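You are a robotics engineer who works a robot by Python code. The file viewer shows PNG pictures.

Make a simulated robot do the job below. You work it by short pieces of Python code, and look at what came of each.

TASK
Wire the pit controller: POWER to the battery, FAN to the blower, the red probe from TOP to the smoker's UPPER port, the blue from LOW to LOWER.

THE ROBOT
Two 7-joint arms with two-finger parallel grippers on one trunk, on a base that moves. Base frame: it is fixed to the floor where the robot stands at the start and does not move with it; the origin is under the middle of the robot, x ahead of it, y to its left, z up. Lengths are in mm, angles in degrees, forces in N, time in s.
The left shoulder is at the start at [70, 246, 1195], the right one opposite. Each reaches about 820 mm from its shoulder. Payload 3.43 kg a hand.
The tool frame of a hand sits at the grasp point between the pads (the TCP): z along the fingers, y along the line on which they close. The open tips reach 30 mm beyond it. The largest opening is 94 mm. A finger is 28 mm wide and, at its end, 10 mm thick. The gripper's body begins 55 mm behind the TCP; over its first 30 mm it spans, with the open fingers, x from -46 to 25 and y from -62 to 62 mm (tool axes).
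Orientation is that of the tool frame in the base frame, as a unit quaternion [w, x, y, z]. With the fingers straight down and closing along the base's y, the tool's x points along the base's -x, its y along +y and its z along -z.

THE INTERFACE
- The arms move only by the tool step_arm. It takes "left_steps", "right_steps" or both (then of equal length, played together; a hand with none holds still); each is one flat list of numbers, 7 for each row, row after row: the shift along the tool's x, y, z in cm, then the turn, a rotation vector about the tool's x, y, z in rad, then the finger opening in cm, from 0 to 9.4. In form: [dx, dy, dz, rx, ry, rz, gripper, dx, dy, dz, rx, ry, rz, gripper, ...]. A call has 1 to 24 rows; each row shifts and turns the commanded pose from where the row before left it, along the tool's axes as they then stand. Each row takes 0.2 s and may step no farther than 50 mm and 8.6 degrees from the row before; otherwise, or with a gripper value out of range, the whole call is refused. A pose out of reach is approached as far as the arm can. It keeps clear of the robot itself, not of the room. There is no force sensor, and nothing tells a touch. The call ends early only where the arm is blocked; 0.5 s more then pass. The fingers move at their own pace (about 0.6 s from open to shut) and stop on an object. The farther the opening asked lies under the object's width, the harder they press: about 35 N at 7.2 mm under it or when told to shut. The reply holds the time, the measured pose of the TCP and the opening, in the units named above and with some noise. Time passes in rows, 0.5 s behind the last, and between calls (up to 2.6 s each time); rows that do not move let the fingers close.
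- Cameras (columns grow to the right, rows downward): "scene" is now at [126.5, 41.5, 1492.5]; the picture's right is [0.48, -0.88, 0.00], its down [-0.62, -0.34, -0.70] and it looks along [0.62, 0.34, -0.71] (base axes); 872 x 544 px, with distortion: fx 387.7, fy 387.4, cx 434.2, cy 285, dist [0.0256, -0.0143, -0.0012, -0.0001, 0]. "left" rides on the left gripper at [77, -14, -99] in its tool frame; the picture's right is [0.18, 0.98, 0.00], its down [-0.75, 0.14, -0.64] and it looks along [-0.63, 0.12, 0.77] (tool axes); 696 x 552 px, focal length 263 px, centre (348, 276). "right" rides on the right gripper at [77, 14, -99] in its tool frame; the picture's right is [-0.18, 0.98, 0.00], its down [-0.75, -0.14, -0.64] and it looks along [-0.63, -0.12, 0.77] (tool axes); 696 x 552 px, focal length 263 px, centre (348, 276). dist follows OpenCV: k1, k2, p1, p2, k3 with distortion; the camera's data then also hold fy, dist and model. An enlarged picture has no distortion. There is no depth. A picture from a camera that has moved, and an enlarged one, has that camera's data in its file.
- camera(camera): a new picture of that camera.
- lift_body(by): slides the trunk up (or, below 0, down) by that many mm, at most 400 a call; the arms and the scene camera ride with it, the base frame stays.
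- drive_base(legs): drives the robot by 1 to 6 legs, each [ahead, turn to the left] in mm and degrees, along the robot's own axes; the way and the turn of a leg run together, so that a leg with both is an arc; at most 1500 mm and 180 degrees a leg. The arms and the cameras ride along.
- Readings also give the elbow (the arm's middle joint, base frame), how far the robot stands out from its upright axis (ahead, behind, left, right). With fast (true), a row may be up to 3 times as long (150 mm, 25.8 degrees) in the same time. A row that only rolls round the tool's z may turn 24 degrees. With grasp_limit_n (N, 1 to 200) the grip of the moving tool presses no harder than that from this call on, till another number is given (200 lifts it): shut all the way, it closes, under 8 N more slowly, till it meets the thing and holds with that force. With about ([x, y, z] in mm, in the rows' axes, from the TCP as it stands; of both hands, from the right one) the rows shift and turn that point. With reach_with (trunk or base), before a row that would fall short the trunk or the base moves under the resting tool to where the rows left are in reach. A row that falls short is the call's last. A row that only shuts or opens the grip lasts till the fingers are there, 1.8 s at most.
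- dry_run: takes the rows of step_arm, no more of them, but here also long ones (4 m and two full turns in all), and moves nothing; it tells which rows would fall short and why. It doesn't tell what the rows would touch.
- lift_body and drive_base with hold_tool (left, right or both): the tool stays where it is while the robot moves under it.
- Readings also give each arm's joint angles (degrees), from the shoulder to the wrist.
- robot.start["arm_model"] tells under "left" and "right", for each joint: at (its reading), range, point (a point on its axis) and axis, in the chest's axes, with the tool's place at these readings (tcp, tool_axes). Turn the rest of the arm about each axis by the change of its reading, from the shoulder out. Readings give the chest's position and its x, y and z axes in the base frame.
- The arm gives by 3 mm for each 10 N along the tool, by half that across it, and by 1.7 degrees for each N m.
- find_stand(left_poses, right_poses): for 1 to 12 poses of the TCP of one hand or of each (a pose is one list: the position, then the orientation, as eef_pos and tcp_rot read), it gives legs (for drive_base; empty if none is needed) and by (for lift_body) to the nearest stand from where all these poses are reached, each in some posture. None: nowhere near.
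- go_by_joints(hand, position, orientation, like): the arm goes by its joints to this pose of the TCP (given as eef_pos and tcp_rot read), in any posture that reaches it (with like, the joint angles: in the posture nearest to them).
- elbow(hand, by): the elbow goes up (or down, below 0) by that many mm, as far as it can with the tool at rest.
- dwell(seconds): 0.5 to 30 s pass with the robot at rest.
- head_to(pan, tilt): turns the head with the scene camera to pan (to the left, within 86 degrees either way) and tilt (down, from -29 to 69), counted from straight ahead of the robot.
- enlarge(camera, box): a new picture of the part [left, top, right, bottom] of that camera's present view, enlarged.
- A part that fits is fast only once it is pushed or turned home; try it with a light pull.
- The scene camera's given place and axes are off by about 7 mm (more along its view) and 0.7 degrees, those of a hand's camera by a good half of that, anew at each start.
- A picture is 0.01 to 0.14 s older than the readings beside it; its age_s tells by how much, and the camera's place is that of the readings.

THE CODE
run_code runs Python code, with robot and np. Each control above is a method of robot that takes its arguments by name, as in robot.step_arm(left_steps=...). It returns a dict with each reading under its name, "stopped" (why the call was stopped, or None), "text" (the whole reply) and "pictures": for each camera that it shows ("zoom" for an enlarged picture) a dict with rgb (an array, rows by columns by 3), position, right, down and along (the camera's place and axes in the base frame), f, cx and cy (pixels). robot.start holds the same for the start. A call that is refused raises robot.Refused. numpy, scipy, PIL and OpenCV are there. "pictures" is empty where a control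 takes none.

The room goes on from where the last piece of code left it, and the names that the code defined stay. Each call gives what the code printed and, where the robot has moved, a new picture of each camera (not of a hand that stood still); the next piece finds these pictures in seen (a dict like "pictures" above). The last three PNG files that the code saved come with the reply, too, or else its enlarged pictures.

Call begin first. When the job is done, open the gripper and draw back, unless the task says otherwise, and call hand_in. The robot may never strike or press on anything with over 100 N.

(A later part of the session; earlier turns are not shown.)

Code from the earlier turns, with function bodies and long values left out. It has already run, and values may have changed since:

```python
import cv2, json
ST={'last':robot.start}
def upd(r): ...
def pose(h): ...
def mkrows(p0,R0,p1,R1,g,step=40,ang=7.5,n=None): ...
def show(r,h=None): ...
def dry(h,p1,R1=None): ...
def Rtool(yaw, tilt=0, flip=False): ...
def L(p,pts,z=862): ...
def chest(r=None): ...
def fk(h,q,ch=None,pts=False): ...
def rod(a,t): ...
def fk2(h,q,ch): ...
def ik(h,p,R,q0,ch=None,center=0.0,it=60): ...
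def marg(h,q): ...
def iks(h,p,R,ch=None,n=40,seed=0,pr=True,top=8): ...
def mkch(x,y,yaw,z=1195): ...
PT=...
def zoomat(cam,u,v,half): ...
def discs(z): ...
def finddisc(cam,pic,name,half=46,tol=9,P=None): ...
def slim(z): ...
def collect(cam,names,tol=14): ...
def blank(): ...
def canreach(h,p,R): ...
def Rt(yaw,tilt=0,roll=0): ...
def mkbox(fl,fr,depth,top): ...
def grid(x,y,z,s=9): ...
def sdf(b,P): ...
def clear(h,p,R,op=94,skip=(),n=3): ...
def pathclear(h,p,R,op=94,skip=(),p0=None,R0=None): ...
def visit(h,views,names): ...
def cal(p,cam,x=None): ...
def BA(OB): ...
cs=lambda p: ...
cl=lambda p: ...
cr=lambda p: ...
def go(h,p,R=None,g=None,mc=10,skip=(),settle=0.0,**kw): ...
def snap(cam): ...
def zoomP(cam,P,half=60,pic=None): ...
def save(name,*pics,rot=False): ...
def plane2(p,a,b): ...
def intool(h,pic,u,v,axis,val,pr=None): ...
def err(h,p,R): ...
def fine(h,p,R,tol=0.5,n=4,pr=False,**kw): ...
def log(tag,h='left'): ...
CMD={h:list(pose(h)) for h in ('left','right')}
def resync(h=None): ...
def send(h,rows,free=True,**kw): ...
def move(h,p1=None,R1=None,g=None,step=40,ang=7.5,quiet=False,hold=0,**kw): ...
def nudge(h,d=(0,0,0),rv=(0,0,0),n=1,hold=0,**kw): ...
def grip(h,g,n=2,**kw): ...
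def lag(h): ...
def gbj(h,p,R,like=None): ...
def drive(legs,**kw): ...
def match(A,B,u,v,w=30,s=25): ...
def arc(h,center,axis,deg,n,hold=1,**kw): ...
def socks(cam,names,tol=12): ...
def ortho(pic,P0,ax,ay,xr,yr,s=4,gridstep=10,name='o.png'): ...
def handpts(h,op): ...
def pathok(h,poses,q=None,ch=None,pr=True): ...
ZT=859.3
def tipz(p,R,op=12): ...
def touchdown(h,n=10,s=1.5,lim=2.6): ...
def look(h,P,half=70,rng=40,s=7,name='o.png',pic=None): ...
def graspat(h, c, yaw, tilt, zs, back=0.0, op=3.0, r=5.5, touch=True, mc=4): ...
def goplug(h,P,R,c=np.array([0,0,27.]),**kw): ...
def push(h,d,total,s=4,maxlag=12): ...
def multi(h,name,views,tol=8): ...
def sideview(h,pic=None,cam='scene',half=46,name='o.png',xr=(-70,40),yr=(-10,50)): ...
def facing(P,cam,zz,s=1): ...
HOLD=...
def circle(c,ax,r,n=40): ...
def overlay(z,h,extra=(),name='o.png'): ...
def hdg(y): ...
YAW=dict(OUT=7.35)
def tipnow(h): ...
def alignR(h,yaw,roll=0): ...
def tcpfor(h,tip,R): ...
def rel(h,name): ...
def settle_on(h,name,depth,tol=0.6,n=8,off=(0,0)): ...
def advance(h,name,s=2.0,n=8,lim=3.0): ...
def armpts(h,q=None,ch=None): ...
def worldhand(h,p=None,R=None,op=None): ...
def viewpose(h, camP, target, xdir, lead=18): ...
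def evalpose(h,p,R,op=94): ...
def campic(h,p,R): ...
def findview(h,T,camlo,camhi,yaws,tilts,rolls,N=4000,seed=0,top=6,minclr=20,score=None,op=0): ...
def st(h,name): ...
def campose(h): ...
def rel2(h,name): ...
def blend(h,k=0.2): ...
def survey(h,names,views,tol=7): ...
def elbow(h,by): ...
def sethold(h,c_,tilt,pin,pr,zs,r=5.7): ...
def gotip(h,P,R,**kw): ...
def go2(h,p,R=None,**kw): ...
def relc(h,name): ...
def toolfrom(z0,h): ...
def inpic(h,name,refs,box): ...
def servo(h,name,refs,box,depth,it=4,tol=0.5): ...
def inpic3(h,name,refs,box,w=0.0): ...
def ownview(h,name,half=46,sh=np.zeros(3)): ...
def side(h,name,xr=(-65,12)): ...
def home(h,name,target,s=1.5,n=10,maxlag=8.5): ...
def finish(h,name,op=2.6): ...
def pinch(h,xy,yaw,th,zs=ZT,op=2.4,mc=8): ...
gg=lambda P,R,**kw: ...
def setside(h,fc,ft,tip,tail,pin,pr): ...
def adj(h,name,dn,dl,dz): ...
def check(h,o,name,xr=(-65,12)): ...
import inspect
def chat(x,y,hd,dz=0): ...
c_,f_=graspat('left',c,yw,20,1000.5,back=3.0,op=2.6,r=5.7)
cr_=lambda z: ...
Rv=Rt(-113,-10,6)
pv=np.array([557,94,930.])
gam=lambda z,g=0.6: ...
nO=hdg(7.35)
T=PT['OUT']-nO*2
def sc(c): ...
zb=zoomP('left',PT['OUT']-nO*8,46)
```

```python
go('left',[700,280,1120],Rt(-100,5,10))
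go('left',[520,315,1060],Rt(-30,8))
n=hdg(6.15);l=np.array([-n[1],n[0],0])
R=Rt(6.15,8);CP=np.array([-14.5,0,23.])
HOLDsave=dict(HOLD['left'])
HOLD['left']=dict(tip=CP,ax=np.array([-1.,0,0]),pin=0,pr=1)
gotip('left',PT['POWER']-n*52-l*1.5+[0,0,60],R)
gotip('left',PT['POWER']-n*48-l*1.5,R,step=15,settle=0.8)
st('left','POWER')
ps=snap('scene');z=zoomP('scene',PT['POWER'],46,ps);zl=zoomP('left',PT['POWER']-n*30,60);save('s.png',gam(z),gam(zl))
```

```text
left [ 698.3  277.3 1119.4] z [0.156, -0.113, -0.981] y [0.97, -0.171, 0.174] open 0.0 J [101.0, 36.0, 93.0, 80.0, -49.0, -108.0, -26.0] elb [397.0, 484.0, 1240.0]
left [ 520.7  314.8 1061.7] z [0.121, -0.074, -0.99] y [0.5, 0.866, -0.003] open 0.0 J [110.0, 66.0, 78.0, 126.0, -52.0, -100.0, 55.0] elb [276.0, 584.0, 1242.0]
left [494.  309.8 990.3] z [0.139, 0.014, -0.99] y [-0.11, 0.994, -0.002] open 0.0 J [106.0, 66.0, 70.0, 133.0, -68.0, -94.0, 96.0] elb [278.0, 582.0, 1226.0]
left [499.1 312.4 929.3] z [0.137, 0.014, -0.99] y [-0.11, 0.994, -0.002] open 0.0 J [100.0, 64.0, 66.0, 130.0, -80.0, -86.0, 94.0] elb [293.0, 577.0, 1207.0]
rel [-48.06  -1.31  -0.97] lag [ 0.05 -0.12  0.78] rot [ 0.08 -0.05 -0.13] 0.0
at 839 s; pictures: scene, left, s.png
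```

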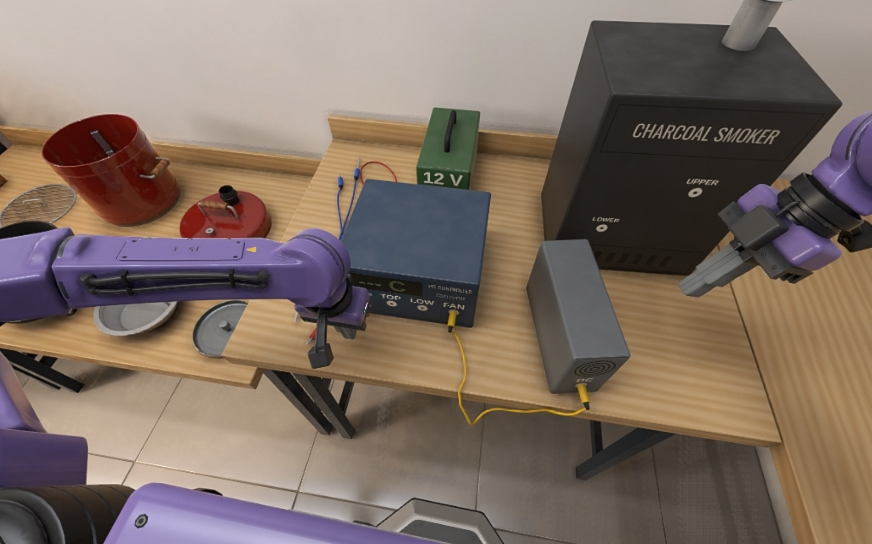

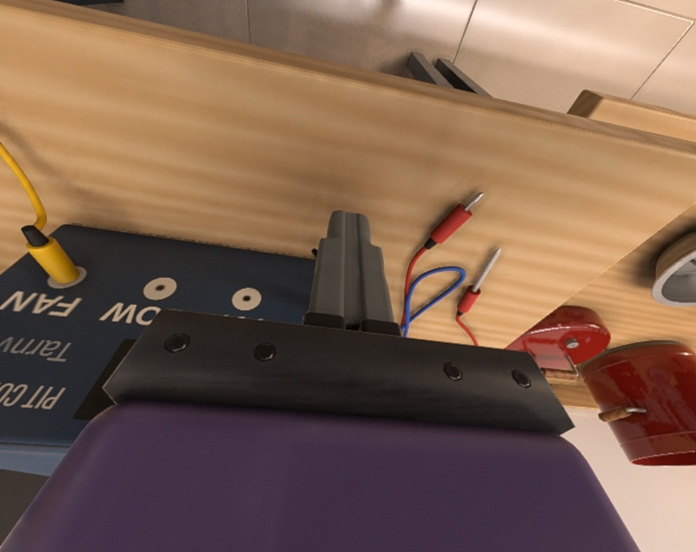

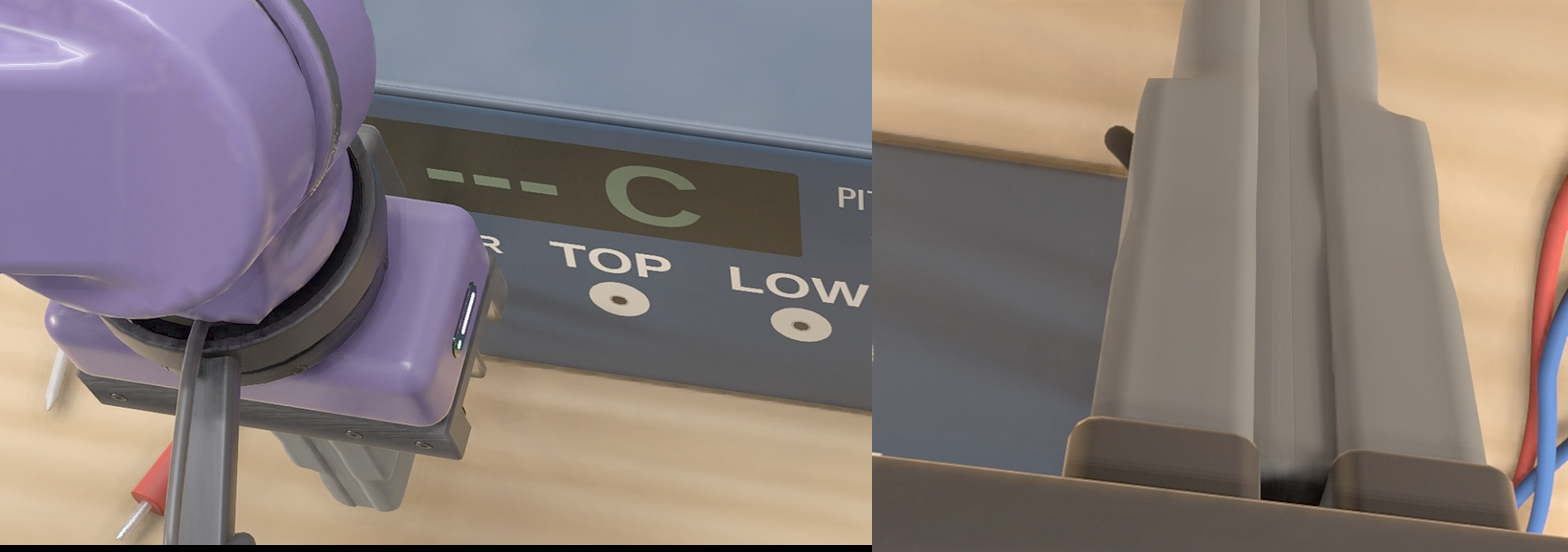

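```python
nudge('left',n*7,n=3,hold=2,free=False);st('left','POWER')
for i in range(10):
    nudge('left',n*1.5,hold=2,free=False);st('left','POWER')
    if (CMD['left'][0]-pose('left')[0])@n>6.8: break
z2=zoomP('scene',PT['POWER'],46,ps)
nudge('left',-n*18,n=5,hold=2,free=False);st('left','POWER')
z3=zoomP('scene',PT['POWER'],46,ps)
save('s.png',gam(z2),gam(z3))
```

```text
rel [-42.05  -0.63  -0.07] lag [ 1.04 -0.78 -0.12] rot [-0.16 -0.07  0.08] 0.0
rel [-40.73  -2.03  -0.  ] lag [ 1.18  0.58 -0.22] rot [-0.04 -0.18  0.09] 0.0
rel [-40.59  -3.15   0.96] lag [ 2.5   1.7  -1.22] rot [-0.04 -0.29  0.09] 0.0
rel [-40.24  -3.23   0.93] lag [ 3.6   1.74 -1.22] rot [ 0.08 -0.4   0.1 ] 0.0
rel [-39.75  -2.08  -0.81] lag [4.58 0.59 0.48] rot [ 0.09 -0.51  0.09] 0.0
rel [-38.59  -1.15  -0.45] lag [ 4.86 -0.38  0.08] rot [ 0.21 -0.63  0.11] 0.0
rel [-38.51  -0.99  -0.58] lag [ 6.24 -0.57  0.18] rot [ 0.21 -0.74  0.22] 0.0
rel [-38.37  -0.76  -0.55] lag [ 7.52 -0.75  0.08] rot [ 0.11 -0.98  0.21] 0.0
rel [-49.24  -1.07  -0.97] lag [ 0.73 -0.35  0.78] rot [-0.04 -0.06 -0.03] 0.0
at 848 s; pictures: scene, s.png
```

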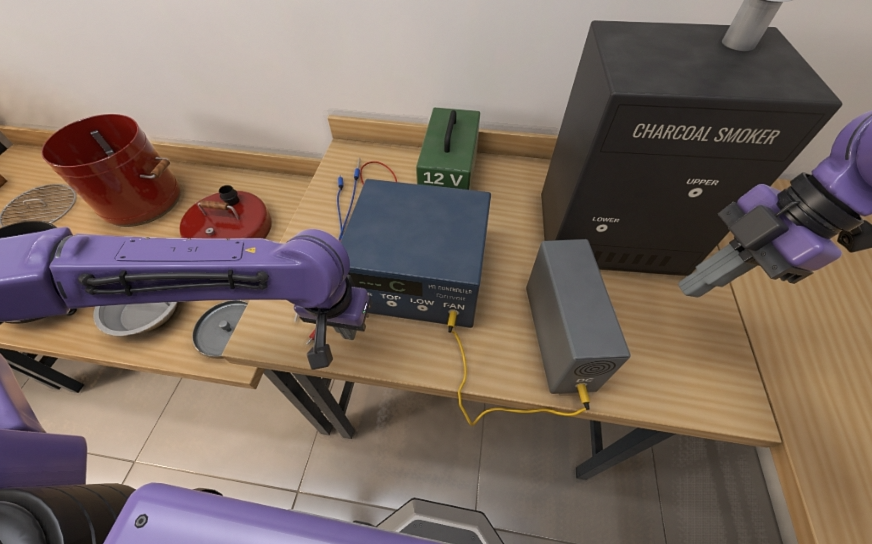

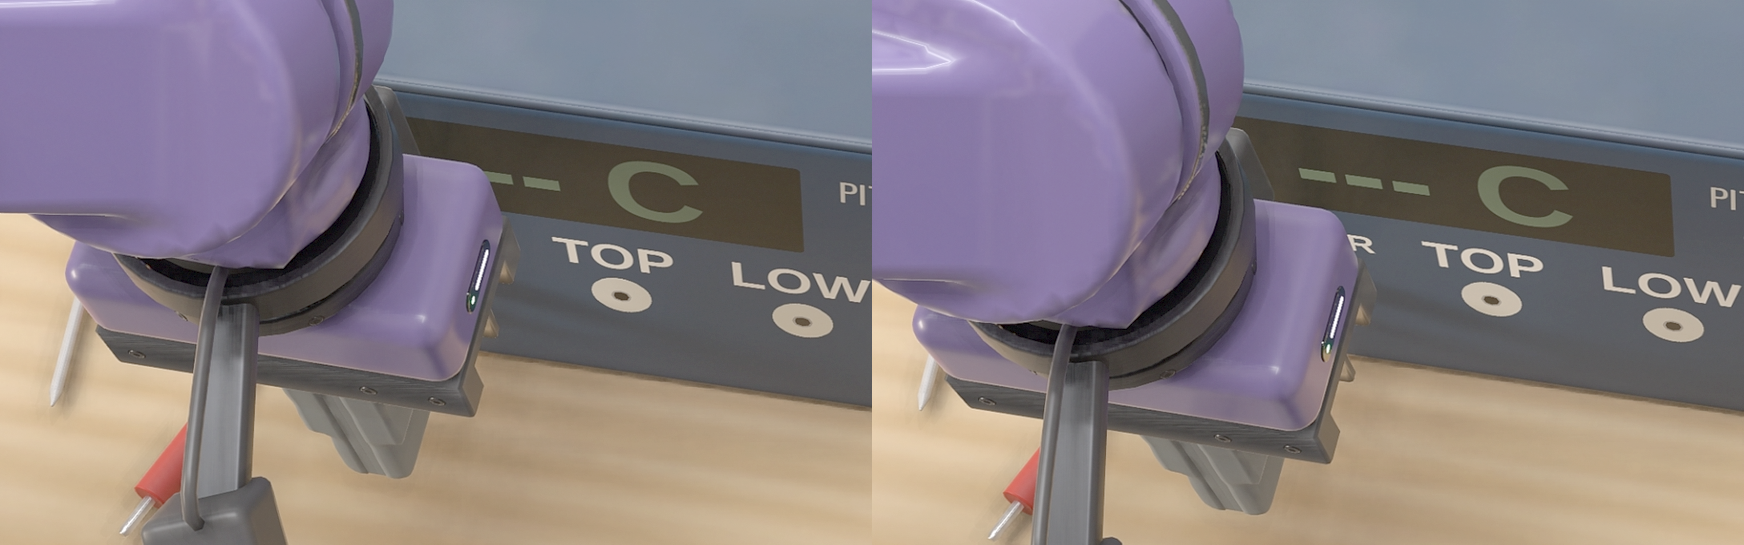

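```python
def presstail(name,lim=6.8,lat=-1.5,back=38):
    n=hdg(YAW[name]);l=np.array([-n[1],n[0],0]);R=Rt(YAW[name],8)
    HOLD['left']=dict(tip=CP,ax=np.array([-1.,0,0]),pin=0,pr=1)
    gotip('left',PT[name]-n*(back+14)+l*lat+[0,0,60],R,g=0)
    gotip('left',PT[name]-n*(back+10)+l*lat,R,step=15,settle=0.5)
    nudge('left',n*7,n=3,hold=2,free=False);st('left',name)
    for i in range(10):
        nudge('left',n*1.5,hold=2,free=False);st('left',name)
        if (CMD['left'][0]-pose('left')[0])@n>lim: break
    nudge('left',-n*18,n=5,hold=1,free=False);nudge('left',(0,0,60),n=3)
nudge('left',(0,0,60),n=3)
presstail('FAN')
go('left',[520,95,1060],Rt(-55,5))
go('left',pv+[0,0,110],Rv);go('left',pv+[0,0,20],Rv,settle=0.8,step=25)
za=zoomP('left',PT['FAN']-n*8,46)
go('left',pv-n*6+[0,0,45],Rv)
go('left',pv+l*164.6-n*6+[0,0,45],Rv,mc=8,step=25,settle=0.8)
zb=zoomP('left',PT['POWER']-n*8,46)
big=lambda z:dict(rgb=cv2.resize(gam(z)['rgb'][110:450,280:580],None,fx=2,fy=2,interpolation=cv2.INTER_CUBIC))
save('s.png',big(za),big(zb))
```

```text
left [510.8 146.7 993.2] z [0.135, 0.017, -0.991] y [-0.11, 0.994, 0.002] open 0.0 J [107.0, 30.0, 72.0, 120.0, -64.0, -89.0, 116.0] elb [408.0, 462.0, 1263.0]
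left [517.1 148.  929.5] z [0.135, 0.015, -0.991] y [-0.108, 0.994, 0.001] open 0.0 J [98.0, 28.0, 69.0, 118.0, -75.0, -85.0, 116.0] elb [420.0, 452.0, 1226.0]
rel [-41.35  -1.78  -0.  ] lag [ 0.38  0.38 -0.16] rot [ 0.01 -0.15 -0.05] 0.0
rel [-38.79  -1.35  -0.5 ] lag [-0.69 -0.05  0.34] rot [ 0.01 -0.15 -0.05] 0.0
rel [-37.65  -0.97  -0.4 ] lag [-0.33 -0.42  0.24] rot [ 0.01 -0.15 -0.05] 0.0
rel [-37.71  -2.12  -0.34] lag [1.19 0.68 0.14] rot [ 0.13 -0.26 -0.04] 0.0
rel [-37.51  -2.56  -0.  ] lag [ 2.53  1.1  -0.16] rot [-0.01 -0.15  0.18] 0.0
rel [-37.31  -2.61  -0.3 ] lag [3.83 1.12 0.14] rot [-0.01 -0.15  0.3 ] 0.0
rel [-37.4   -1.69   0.53] lag [ 5.35  0.31 -0.76] rot [-0.1  -0.39  0.06] 0.0
rel [-37.37  -1.62   0.45] lag [ 6.72  0.13 -0.76] rot [ 0.13 -0.61  0.19] 0.0
rel [-37.22  -1.64   0.42] lag [ 8.03  0.15 -0.76] rot [ 0.14 -0.72  0.19] 0.0
left [ 519.2   94.9 1060.1] z [0.047, -0.074, -0.996] y [0.822, 0.57, -0.004] open 0.0 J [102.0, 24.0, 88.0, 110.0, -49.0, -102.0, 57.0] elb [427.0, 432.0, 1249.0]
left [ 556.7   94.2 1040.6] z [0.164, 0.124, -0.979] y [0.915, -0.39, 0.104] open 0.0 J [95.0, 16.0, 91.0, 102.0, -55.0, -119.0, 8.0] elb [445.0, 397.0, 1219.0]
left [556.   91.9 950.3] z [0.167, 0.126, -0.978] y [0.915, -0.39, 0.106] open 0.0 J [84.0, 15.0, 87.0, 102.0, -71.0, -113.0, 5.0] elb [445.0, 392.0, 1158.0]
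left [549.3  92.6 973.3] z [0.166, 0.116, -0.979] y [0.916, -0.386, 0.11] open 0.0 J [86.0, 16.0, 88.0, 104.0, -67.0, -115.0, 8.0] elb [443.0, 396.0, 1174.0]
left [533.3 256.6 974.5] z [0.167, 0.119, -0.979] y [0.916, -0.386, 0.109] open 0.0 J [85.0, 49.0, 90.0, 124.0, -69.0, -112.0, -7.0] elb [355.0, 536.0, 1171.0]
at 873 s; pictures: scene, left, s.png
```

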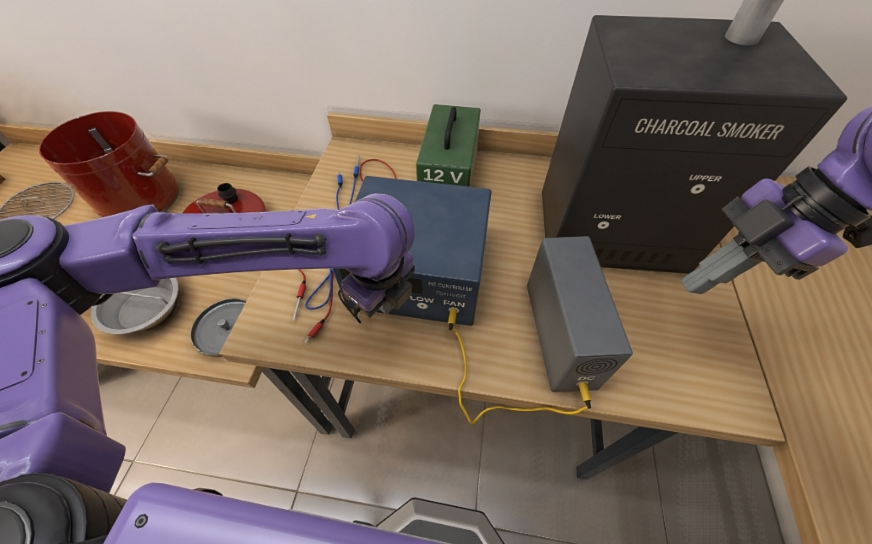

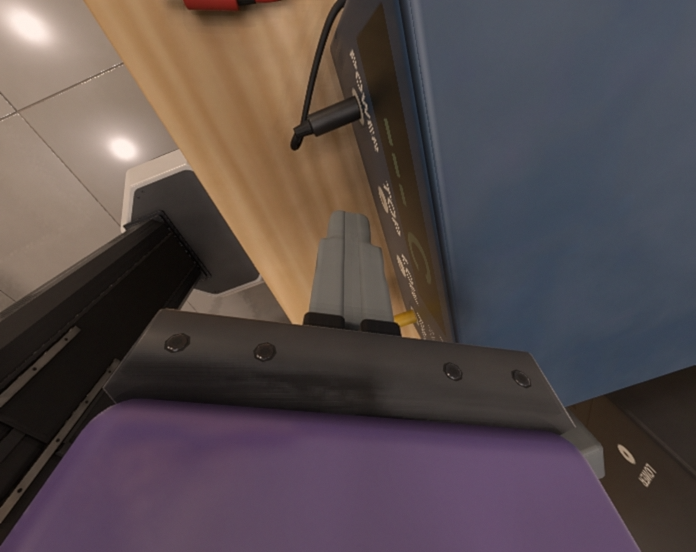

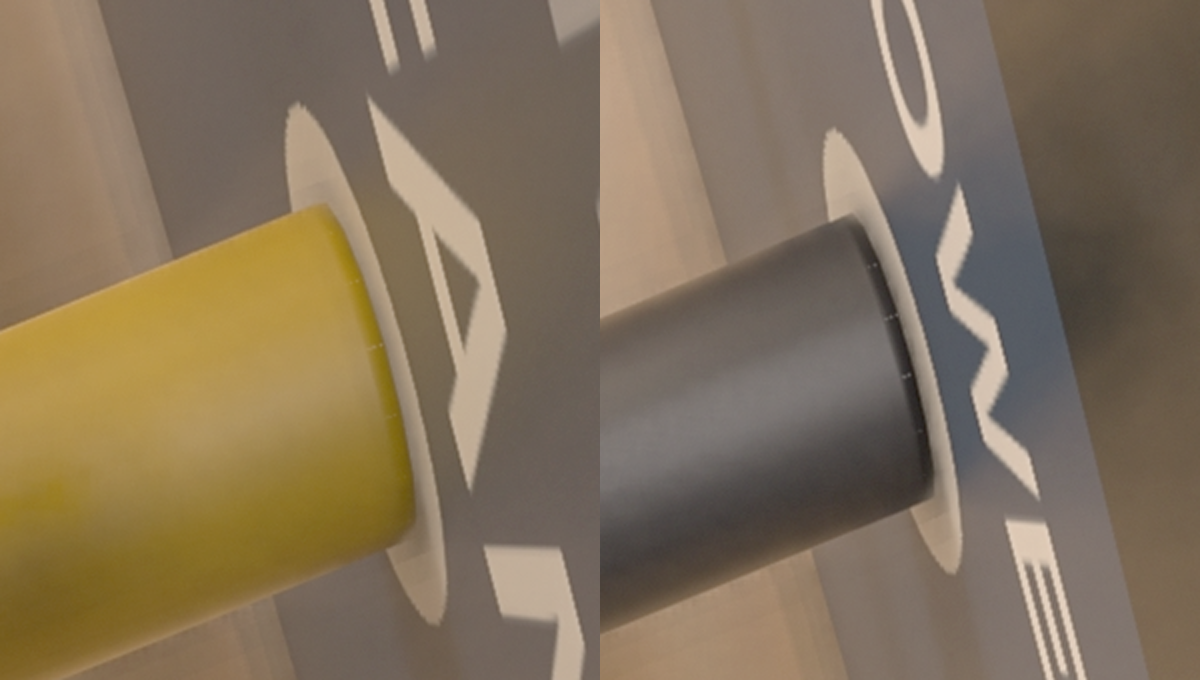

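```python
go('left',pose('left')[0]+[-15,0,110],mc=8,step=25)
go('left',[520,400,1080],Rt(-150,5),g=3.0)
go('left',[520,400,990],Rt(-175,5),settle=0.8)
pic=snap('left')
im=look('left',[497,388,ZT+5.7],half=70,rng=55,s=7,pic=pic)
im2=ortho(pic,[0,0,ZT+3],np.array([0,-1.,0]),np.array([-1.,0,0]),(-560,-250),(-720,-420),s=2.5,gridstep=50,name='s.png')
```

```text
left [ 521.3  255.4 1088. ] z [0.166, 0.116, -0.979] y [0.916, -0.386, 0.11] open 0.0 J [100.0, 50.0, 94.0, 125.0, -48.0, -122.0, -1.0] elb [349.0, 537.0, 1236.0]
left [ 519.7  400.1 1081. ] z [-0.074, -0.049, -0.996] y [0.497, -0.868, 0.005] open 30.3 J [92.0, 71.0, 101.0, 115.0, -33.0, -129.0, -64.0] elb [259.0, 592.0, 1202.0]
left [521.4 400.1 991.3] z [-0.088, -0.002, -0.996] y [0.088, -0.996, -0.006] open 30.3 J [76.0, 70.0, 104.0, 116.0, -50.0, -119.0, -95.0] elb [260.0, 592.0, 1168.0]
at 878 s; pictures: scene, left, o.png, s.png
```

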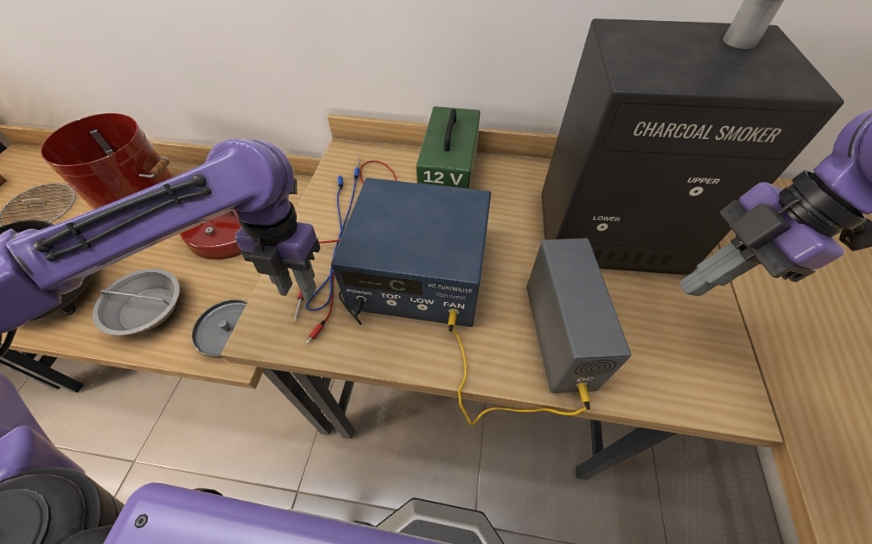

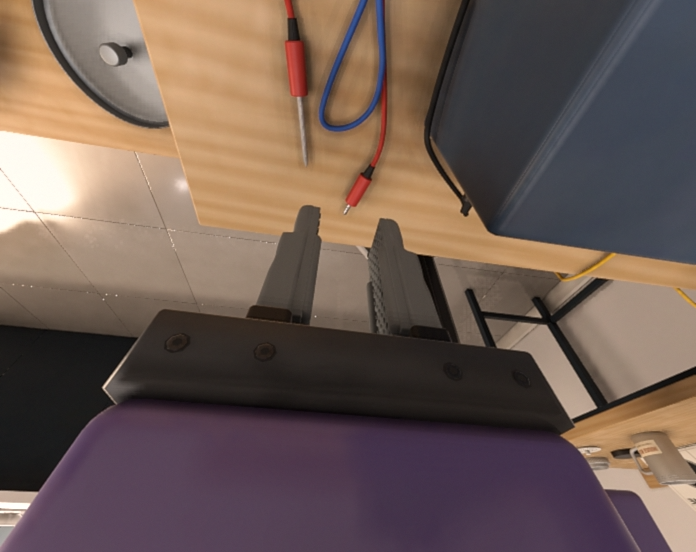

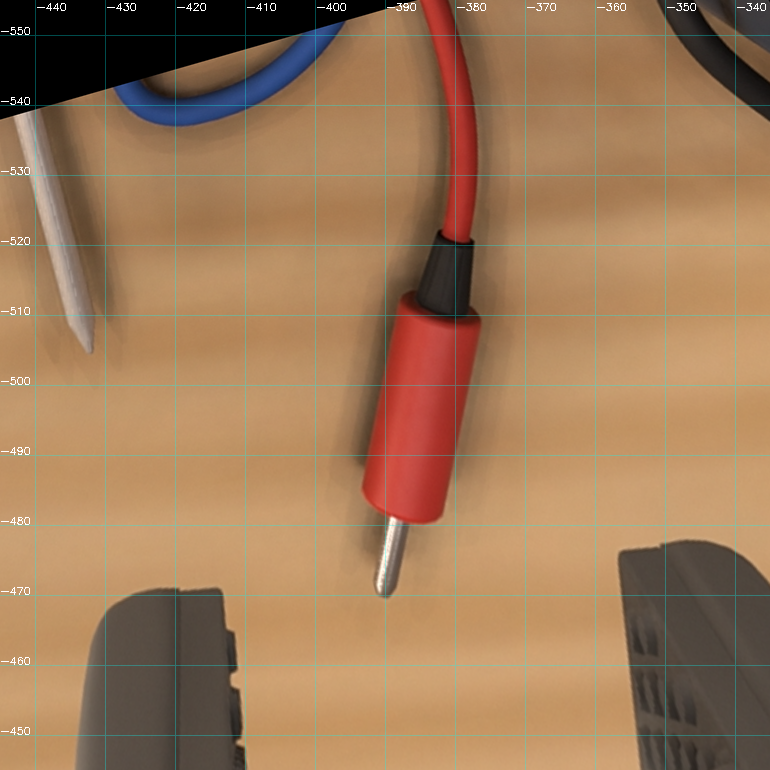

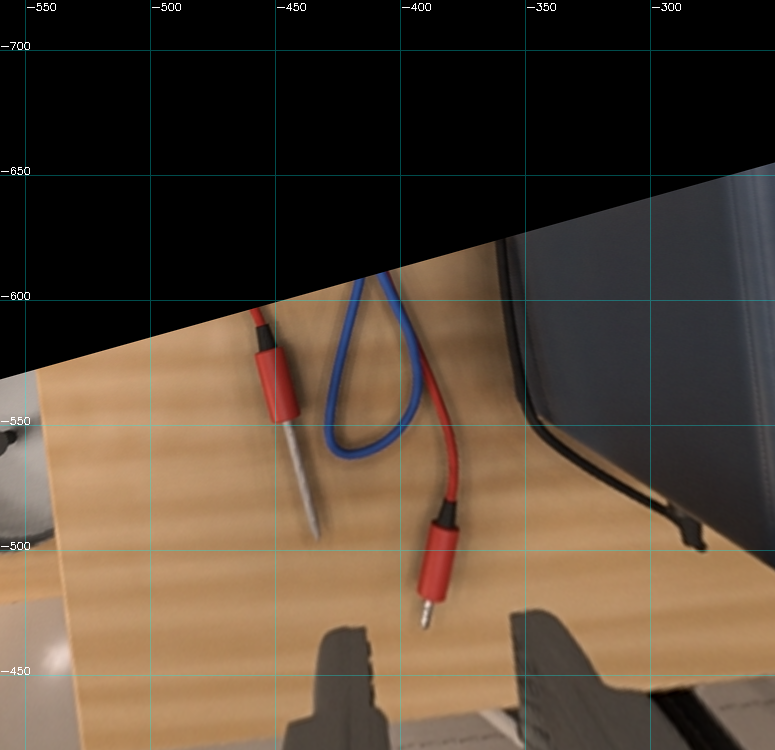

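```python
def gpose(c,yaw,tilt,zs,back=2.5,r=5.7):
    R=Rt(yaw,tilt);f=hdg(yaw);t=np.radians(tilt);drop=30*np.cos(t)+14*abs(np.sin(t))
    zt=zs+drop+0.3;pz=(zt-(zs+r))/np.cos(t)
    return np.array([c[0],c[1],zs+r])-f*back-R[:,2]*pz,R
for t in (17,19):
    p,R=gpose((497.2,385),-191.3,t,ZT);print(clear('left',p,R,26,n=5));print(pathok('left',[(p+[0,0,30],R),(p,R)]))
```

```text
[(-6.4, 'body', 'ctl'), (-4.5, 'cam', 'ctl'), (1.6, 'finger', 'table'), (26.4, 'finger', 'ctl'), (78.4, 'body', 'table')]
[507.86 382.87 922.38] [70.0, 61.0, 99.0, 109.0, -50.0, -124.0, -106.0] 35
[507.86 382.87 892.38] [66.0, 60.0, 99.0, 107.0, -56.0, -119.0, -110.0] 37
True
[(-10.5, 'body', 'ctl'), (-5.6, 'cam', 'ctl'), (1.5, 'finger', 'table'), (23.7, 'finger', 'ctl'), (77.1, 'body', 'table')]
[508.94 382.65 922.52] [71.0, 60.0, 98.0, 107.0, -48.0, -126.0, -105.0] 37
[508.94 382.65 892.52] [67.0, 59.0, 98.0, 106.0, -53.0, -122.0, -109.0] 38
True
at 878 s; pictures: none, as the robot has not moved
```

```python
for t in (0,-8,-12):
    p,R=gpose((497.2,385),-191.3,t,ZT,back=0);print(t,clear('left',p,R,26,n=3))
p,R=gpose((497.2,385),-191.3,0,ZT,back=0)
path=[(p+[0,0,30],R),(p,R),(np.array([480,370,960.]),Rt(-170,0)),(np.array([480,330,960.]),Rt(-100,0)),(np.array([490,270,960.]),Rt(-30,0)),(np.array([500,250,890.]),Rt(-10,0))]
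print(pathok('left',path));print([clear('left',p_,R_,12)[0] for p_,R_ in path])
```

```text
0 [(1.6, 'finger', 'table'), (7.6, 'cam', 'ctl'), (31.8, 'body', 'ctl')]
-8 [(1.6, 'finger', 'table'), (14.2, 'cam', 'ctl'), (50.8, 'body', 'ctl')]
-12 [(1.6, 'finger', 'table'), (17.3, 'cam', 'ctl'), (53.6, 'finger', 'ctl')]
[497.2 385.  919.6] [64.0, 73.0, 103.0, 123.0, -71.0, -101.0, -116.0] 21
[497.2 385.  889.6] [61.0, 72.0, 102.0, 122.0, -77.0, -97.0, -118.0] 22
[480. 370. 960.] [69.0, 75.0, 104.0, 129.0, -64.0, -107.0, -88.0] 15
[480. 330. 960.] [75.0, 69.0, 98.0, 130.0, -64.0, -108.0, -11.0] 14
[490. 270. 960.] [82.0, 57.0, 90.0, 128.0, -64.0, -106.0, 68.0] 16
[500. 250. 890.] [76.0, 51.0, 85.0, 121.0, -76.0, -98.0, 86.0] 23
True
[(14.2, 'cam', 'ctl'), (1.6, 'finger', 'table'), (50.4, 'body', 'ctl'), (21.5, 'body', 'ctl'), (26.0, 'body', 'ctl'), (2.0, 'finger', 'table')]
at 878 s; pictures: none, as the robot has not moved
```

```python
c_,f_=graspat('left',(497.2,385),-191.3,-8,ZT,back=0,op=2.6,r=5.7)
print(c_,f_)
goplug('left',[480,388,900],Rt(-191.3,-8),c=c_,mc=-1,step=12)
goplug('left',[465,380,950],Rt(-170,-4),c=c_,step=15)
ps=snap('scene');z=zoomP('scene',[520,380,880],70,ps);save('s.png',z)
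```

```text
clear [(1.6, 'finger', 'table'), (14.2, 'cam', 'ctl'), (50.8, 'body', 'ctl')]
Traceback (most recent call last):
  File "code155", line 1, in <module>
    c_,f_=graspat('left',(497.2,385),-191.3,-8,ZT,back=0,op=2.6,r=5.7)
          ~~~~~~~^^^^^^^^^^^^^^^^^^^^^^^^^^^^^^^^^^^^^^^^^^^^^^^^^^^^^
  File "code64", line 10, in graspat
    if cl_[0][0]<mc: raise Exception('too near')
                     ^^^^^^^^^^^^^^^^^^^^^^^^^^^
Exception: too near
at 878 s; pictures: none, as the robot has not moved
```

```python
exec(inspect.getsource(graspat).replace('x[0]<1.5','x[0]<2.6'))
c_,f_=graspat('left',(497.2,385),-191.3,-8,ZT,back=0,op=2.6,r=5.7)
print(c_,f_)
goplug('left',[480,388,900],Rt(-191.3,-8),c=c_,mc=-1,step=12)
goplug('left',[465,380,950],Rt(-170,-4),c=c_,step=15)
ps=snap('scene');z=zoomP('scene',[520,380,880],70,ps);save('s.png',z)
```

```text
clear [(14.2, 'cam', 'ctl'), (50.8, 'body', 'ctl'), (53.4, 'finger', 'ctl')]
left [494.4 383.6 922.4] z [0.14, -0.026, -0.99] y [-0.201, -0.98, -0.002] open 26.1 J [64.0, 79.0, 102.0, 130.0, -80.0, -90.0, -119.0] elb [214.0, 602.0, 1157.0]
touch [494.  386.4 890.5] tipz 858.8 lag [-0.49 -0.48 -2.51]
opening 10.7
pos [494.4 386.2 890.5] lag [-0.89 -0.28 -0.3 ] [ 0.11 -0.1   0.14] open 10.7
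[-0.58  0.56 25.67] [-0.99  0.   -0.14]
left [477.7 389.9 924.9] z [0.137, -0.03, -0.99] y [-0.2, -0.98, 0.002] open 10.7 J [65.0, 83.0, 100.0, 132.0, -80.0, -89.0, -120.0] elb [196.0, 603.0, 1167.0]
left [465.8 382.9 975.1] z [0.065, 0.014, -0.998] y [0.175, -0.984, -0.002] open 10.7 J [73.0, 82.0, 102.0, 135.0, -65.0, -104.0, -90.0] elb [203.0, 606.0, 1177.0]
at 888 s; pictures: scene, left, s.png
```

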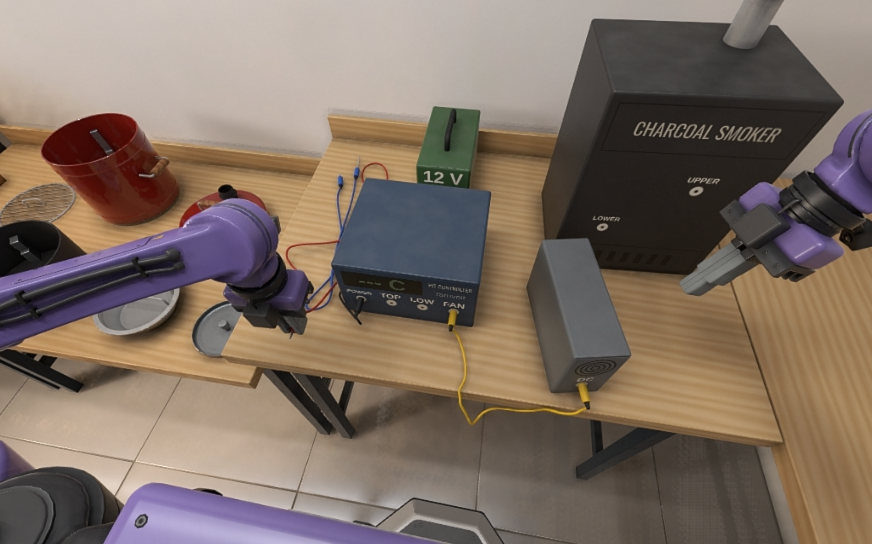

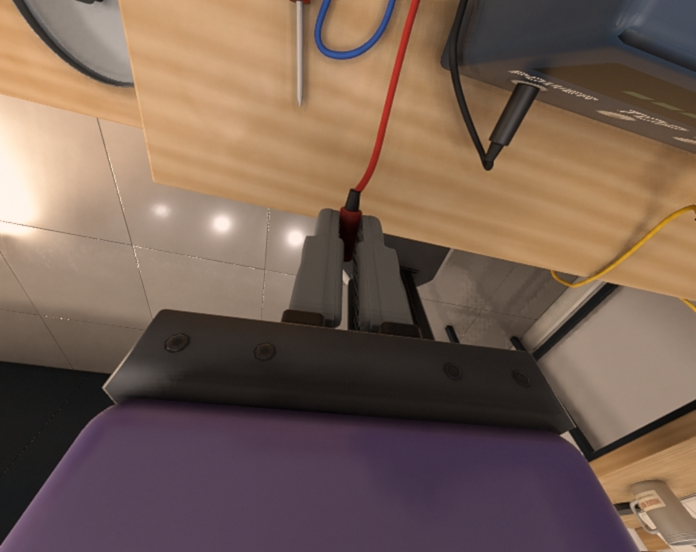

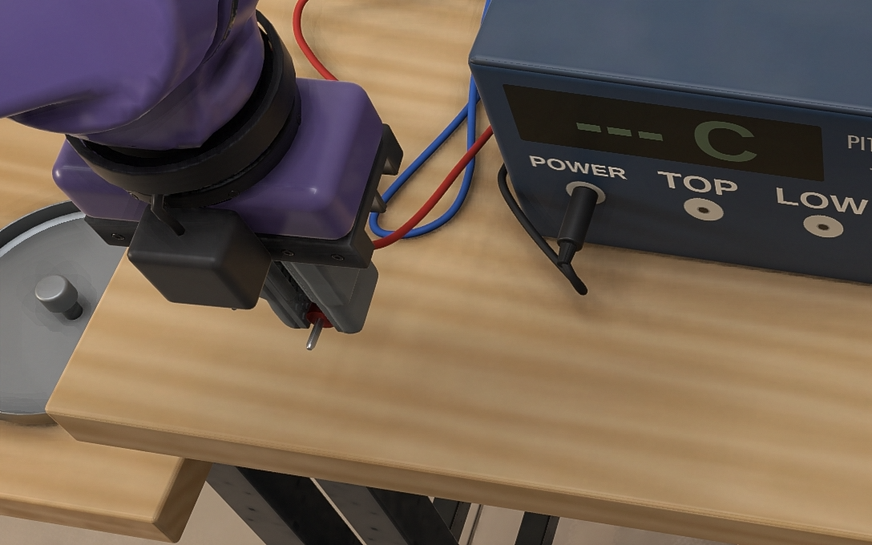

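```python
path=[(np.array([450,420,1130.]),Rt(-150,0)),(np.array([440,380,1000.]),Rt(-110,0)),(np.array([450,300,960.]),Rt(-80,0)),(np.array([480,250,940.]),Rt(-45,-8))]
print(pathok('left',path))
go('left',*path[0],step=20)
ps=snap('scene');za=zoomP('scene',[620,420,880],100,ps)
go('left',*path[1],step=20,settle=0.5)
ps=snap('scene');z=zoomP('scene',[560,380,880],100,ps);save('s.png',za,z)
```

```text
[ 450.  420. 1130.] [93.0, 84.0, 111.0, 128.0, -21.0, -140.0, -55.0] 16
[ 440.  380. 1000.] [79.0, 85.0, 101.0, 138.0, -55.0, -111.0, -27.0] 6
[450. 300. 960.] [78.0, 68.0, 94.0, 137.0, -64.0, -107.0, 17.0] 7
[480. 250. 940.] [83.0, 48.0, 86.0, 124.0, -59.0, -112.0, 61.0] 20
True
left [ 449.8  417.5 1128.2] z [-0.001, -0.002, -1.0] y [0.499, -0.867, 0.001] open 10.7 J [96.0, 84.0, 108.0, 128.0, -21.0, -138.0, -56.0] elb [194.0, 604.0, 1210.0]
left [439.3 381.8 998.9] z [-0.004, 0.002, -1.0] y [0.94, -0.341, -0.004] open 10.7 J [85.0, 85.0, 94.0, 138.0, -55.0, -110.0, -27.0] elb [191.0, 606.0, 1189.0]
at 893 s; pictures: scene, left, s.png
```

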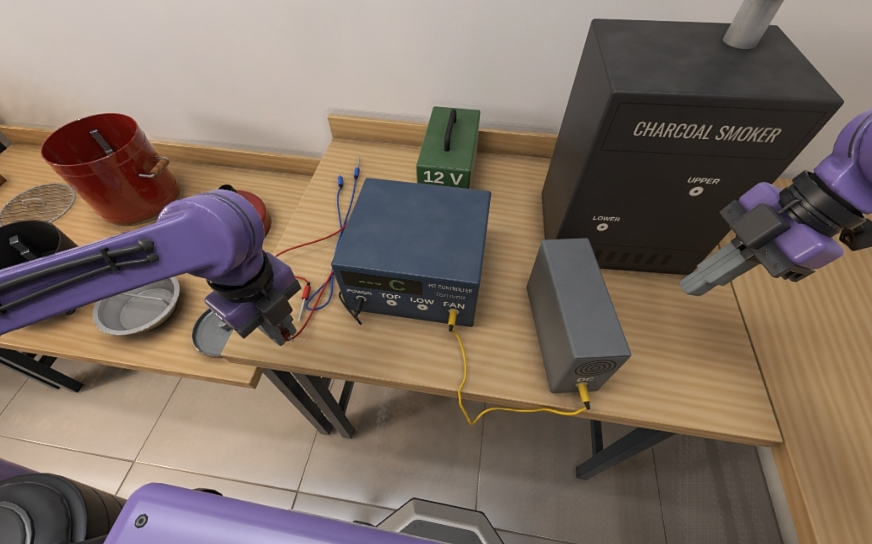

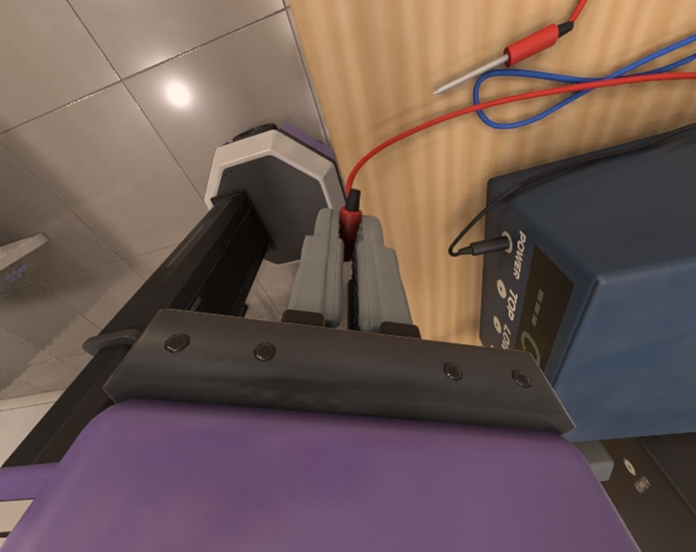

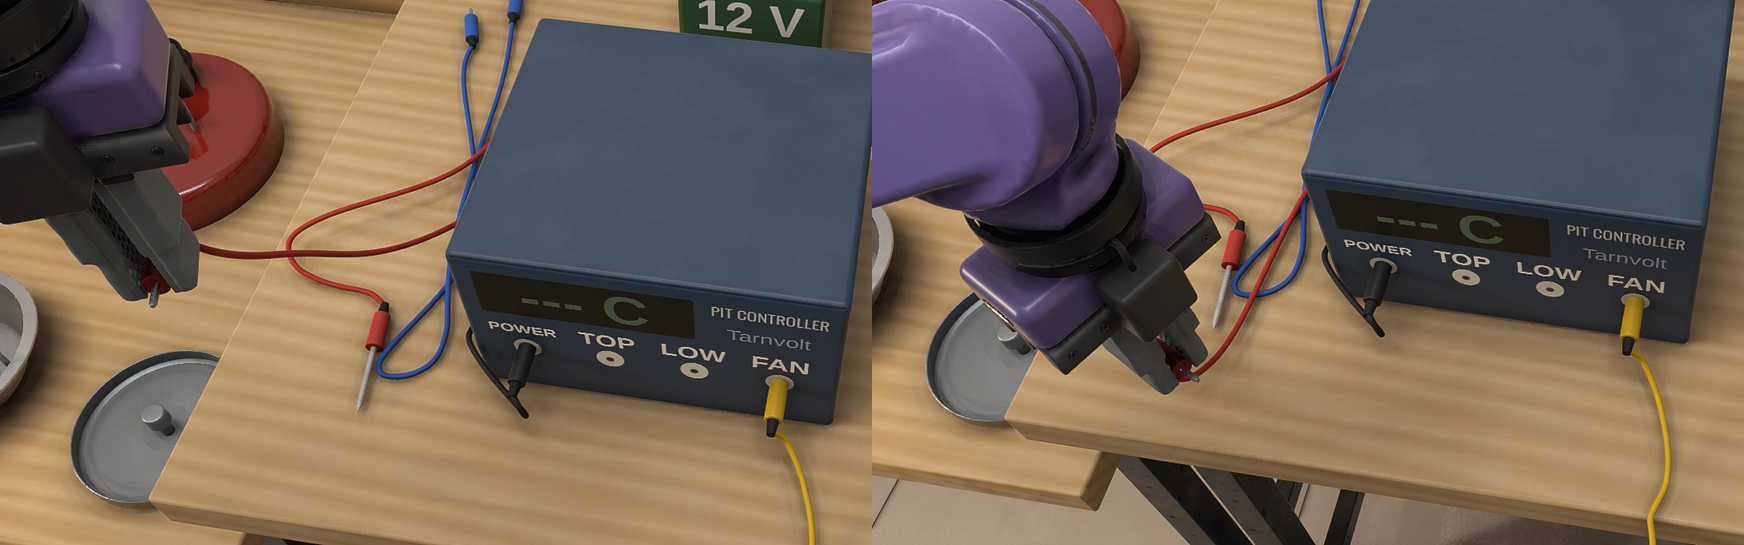

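```python
goplug('left',[450,310,920],Rt(-85,-8),c=c_,step=15)
goplug('left',[482,255,885],Rt(-72,-8),c=c_,step=15)
p=np.array([482,255,ZT+5.7])-Rt(-72,-8)@c_
move('left',p+[0,0,3],step=6,hold=2,quiet=True)
lg=touchdown('left',lim=1.5);nudge('left',(0,0,-lg[2]-0.2),hold=1,free=False)
grip('left',2.4,3)
nudge('left',(0,0,40),n=5);nudge('left',(0,0,45),n=2,hold=3)
pic=snap('left');im=look('left',[482,255,ZT+5.7],half=70,rng=55,s=7,pic=pic)
```

```text
left [450.5 307.3 944.7] z [-0.009, 0.141, -0.99] y [0.996, 0.086, 0.003] open 10.7 J [80.0, 63.0, 89.0, 135.0, -65.0, -115.0, 20.0] elb [295.0, 576.0, 1160.0]
left [482.4 252.2 912.5] z [-0.048, 0.131, -0.99] y [0.952, 0.306, -0.005] open 10.7 J [79.0, 48.0, 85.0, 123.0, -68.0, -111.0, 34.0] elb [352.0, 532.0, 1149.0]
touch [482.6 253.  890.9] tipz 859.24 lag [-0.23 -0.84 -1.9 ]
opening 24.3
at 904 s; pictures: scene, left, o.png
```

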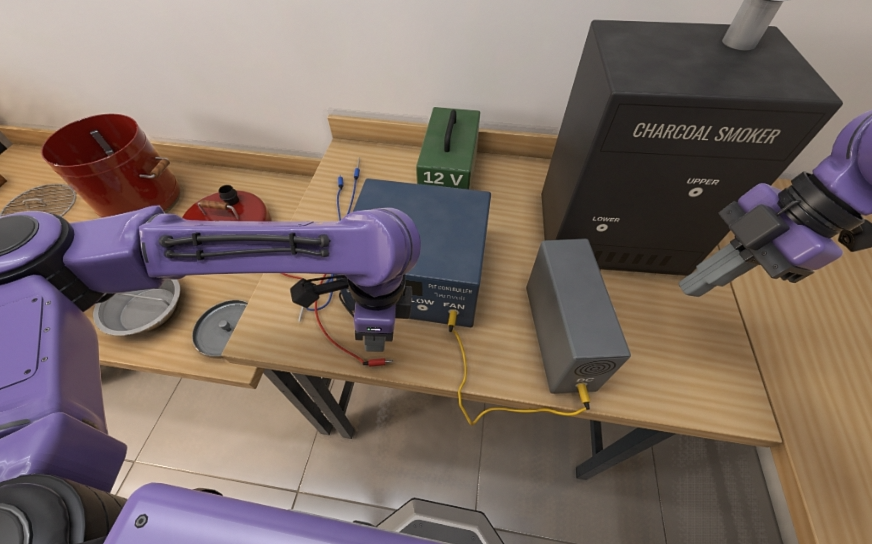

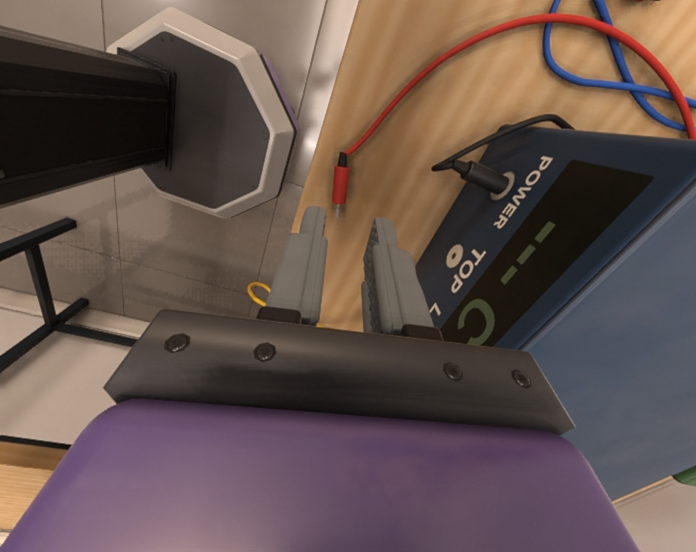

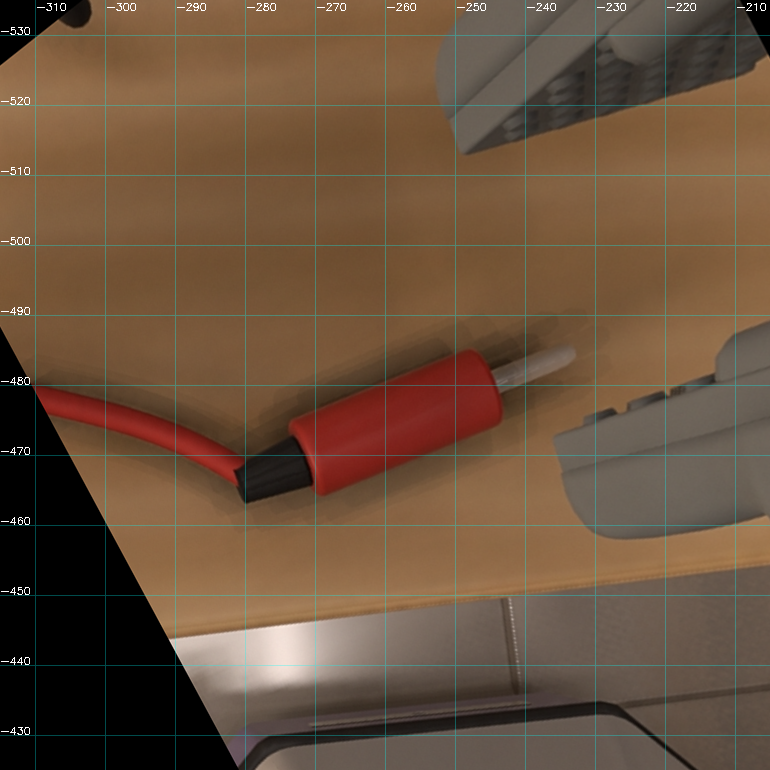

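```python
c_,f_=graspat('left',(474.7,258.3),-68.4,19,ZT,back=3.0,op=2.4,r=5.7)
sethold('left',c_,19,13.3,1.75,ZT)
nudge('left',(0,0,25),n=4,hold=1);nudge('left',(0,0,50),n=3)
P=np.array([480,240,1030.])
R=facing(P,snap('scene')['position'],[0.3,-1,-0.7]);print(R)
print(pathok('left',[(P-R@[0,0,27],R)]),pathclear('left',P-R@[0,0,27],R,12))
goplug('left',P,R,settle=1.0,step=20)
im,z=sideview('left')
```

```text
clear [(37.4, 'body', 'ctl'), (67.2, 'finger', 'ctl'), (77.1, 'body', 'table')]
left [469.6 268.2 922. ] z [0.119, -0.302, -0.946] y [0.93, 0.369, -0.001] open 24.3 J [66.0, 72.0, 96.0, 135.0, -82.0, -77.0, 10.0] elb [248.0, 591.0, 1146.0]
touch [471.7 270.4 893.4] tipz 860.45 lag [-1.45 -0.46 -2.48]
opening 10.2
pos [471.1 271.  893.8] lag [-0.85 -1.06 -0.7 ] [-0.01 -0.06 -0.03] open 10.2
{'tip': array([-28.63,   0.  ,  40.31]), 'ax': array([-0.95,  0.  ,  0.33]), 'pin': 13.3, 'pr': 1.75}
[[-0.89  0.44  0.09]
 [ 0.05  0.28 -0.96]
 [-0.45 -0.85 -0.27]]
[ 477.63  265.87 1037.35] [59.0, 87.0, 103.0, 125.0, -6.0, -57.0, -17.0] 19
True (34.9, 'body', 'ctl')
left [ 478.3  266.2 1037.9] z [0.094, -0.957, -0.275] y [0.444, 0.288, -0.849] open 10.2 J [62.0, 87.0, 99.0, 125.0, -6.0, -56.0, -18.0] elb [175.0, 607.0, 1181.0]
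view dir in tool [0. 1. 0.]
at 917 s; pictures: scene, left, o.png
```

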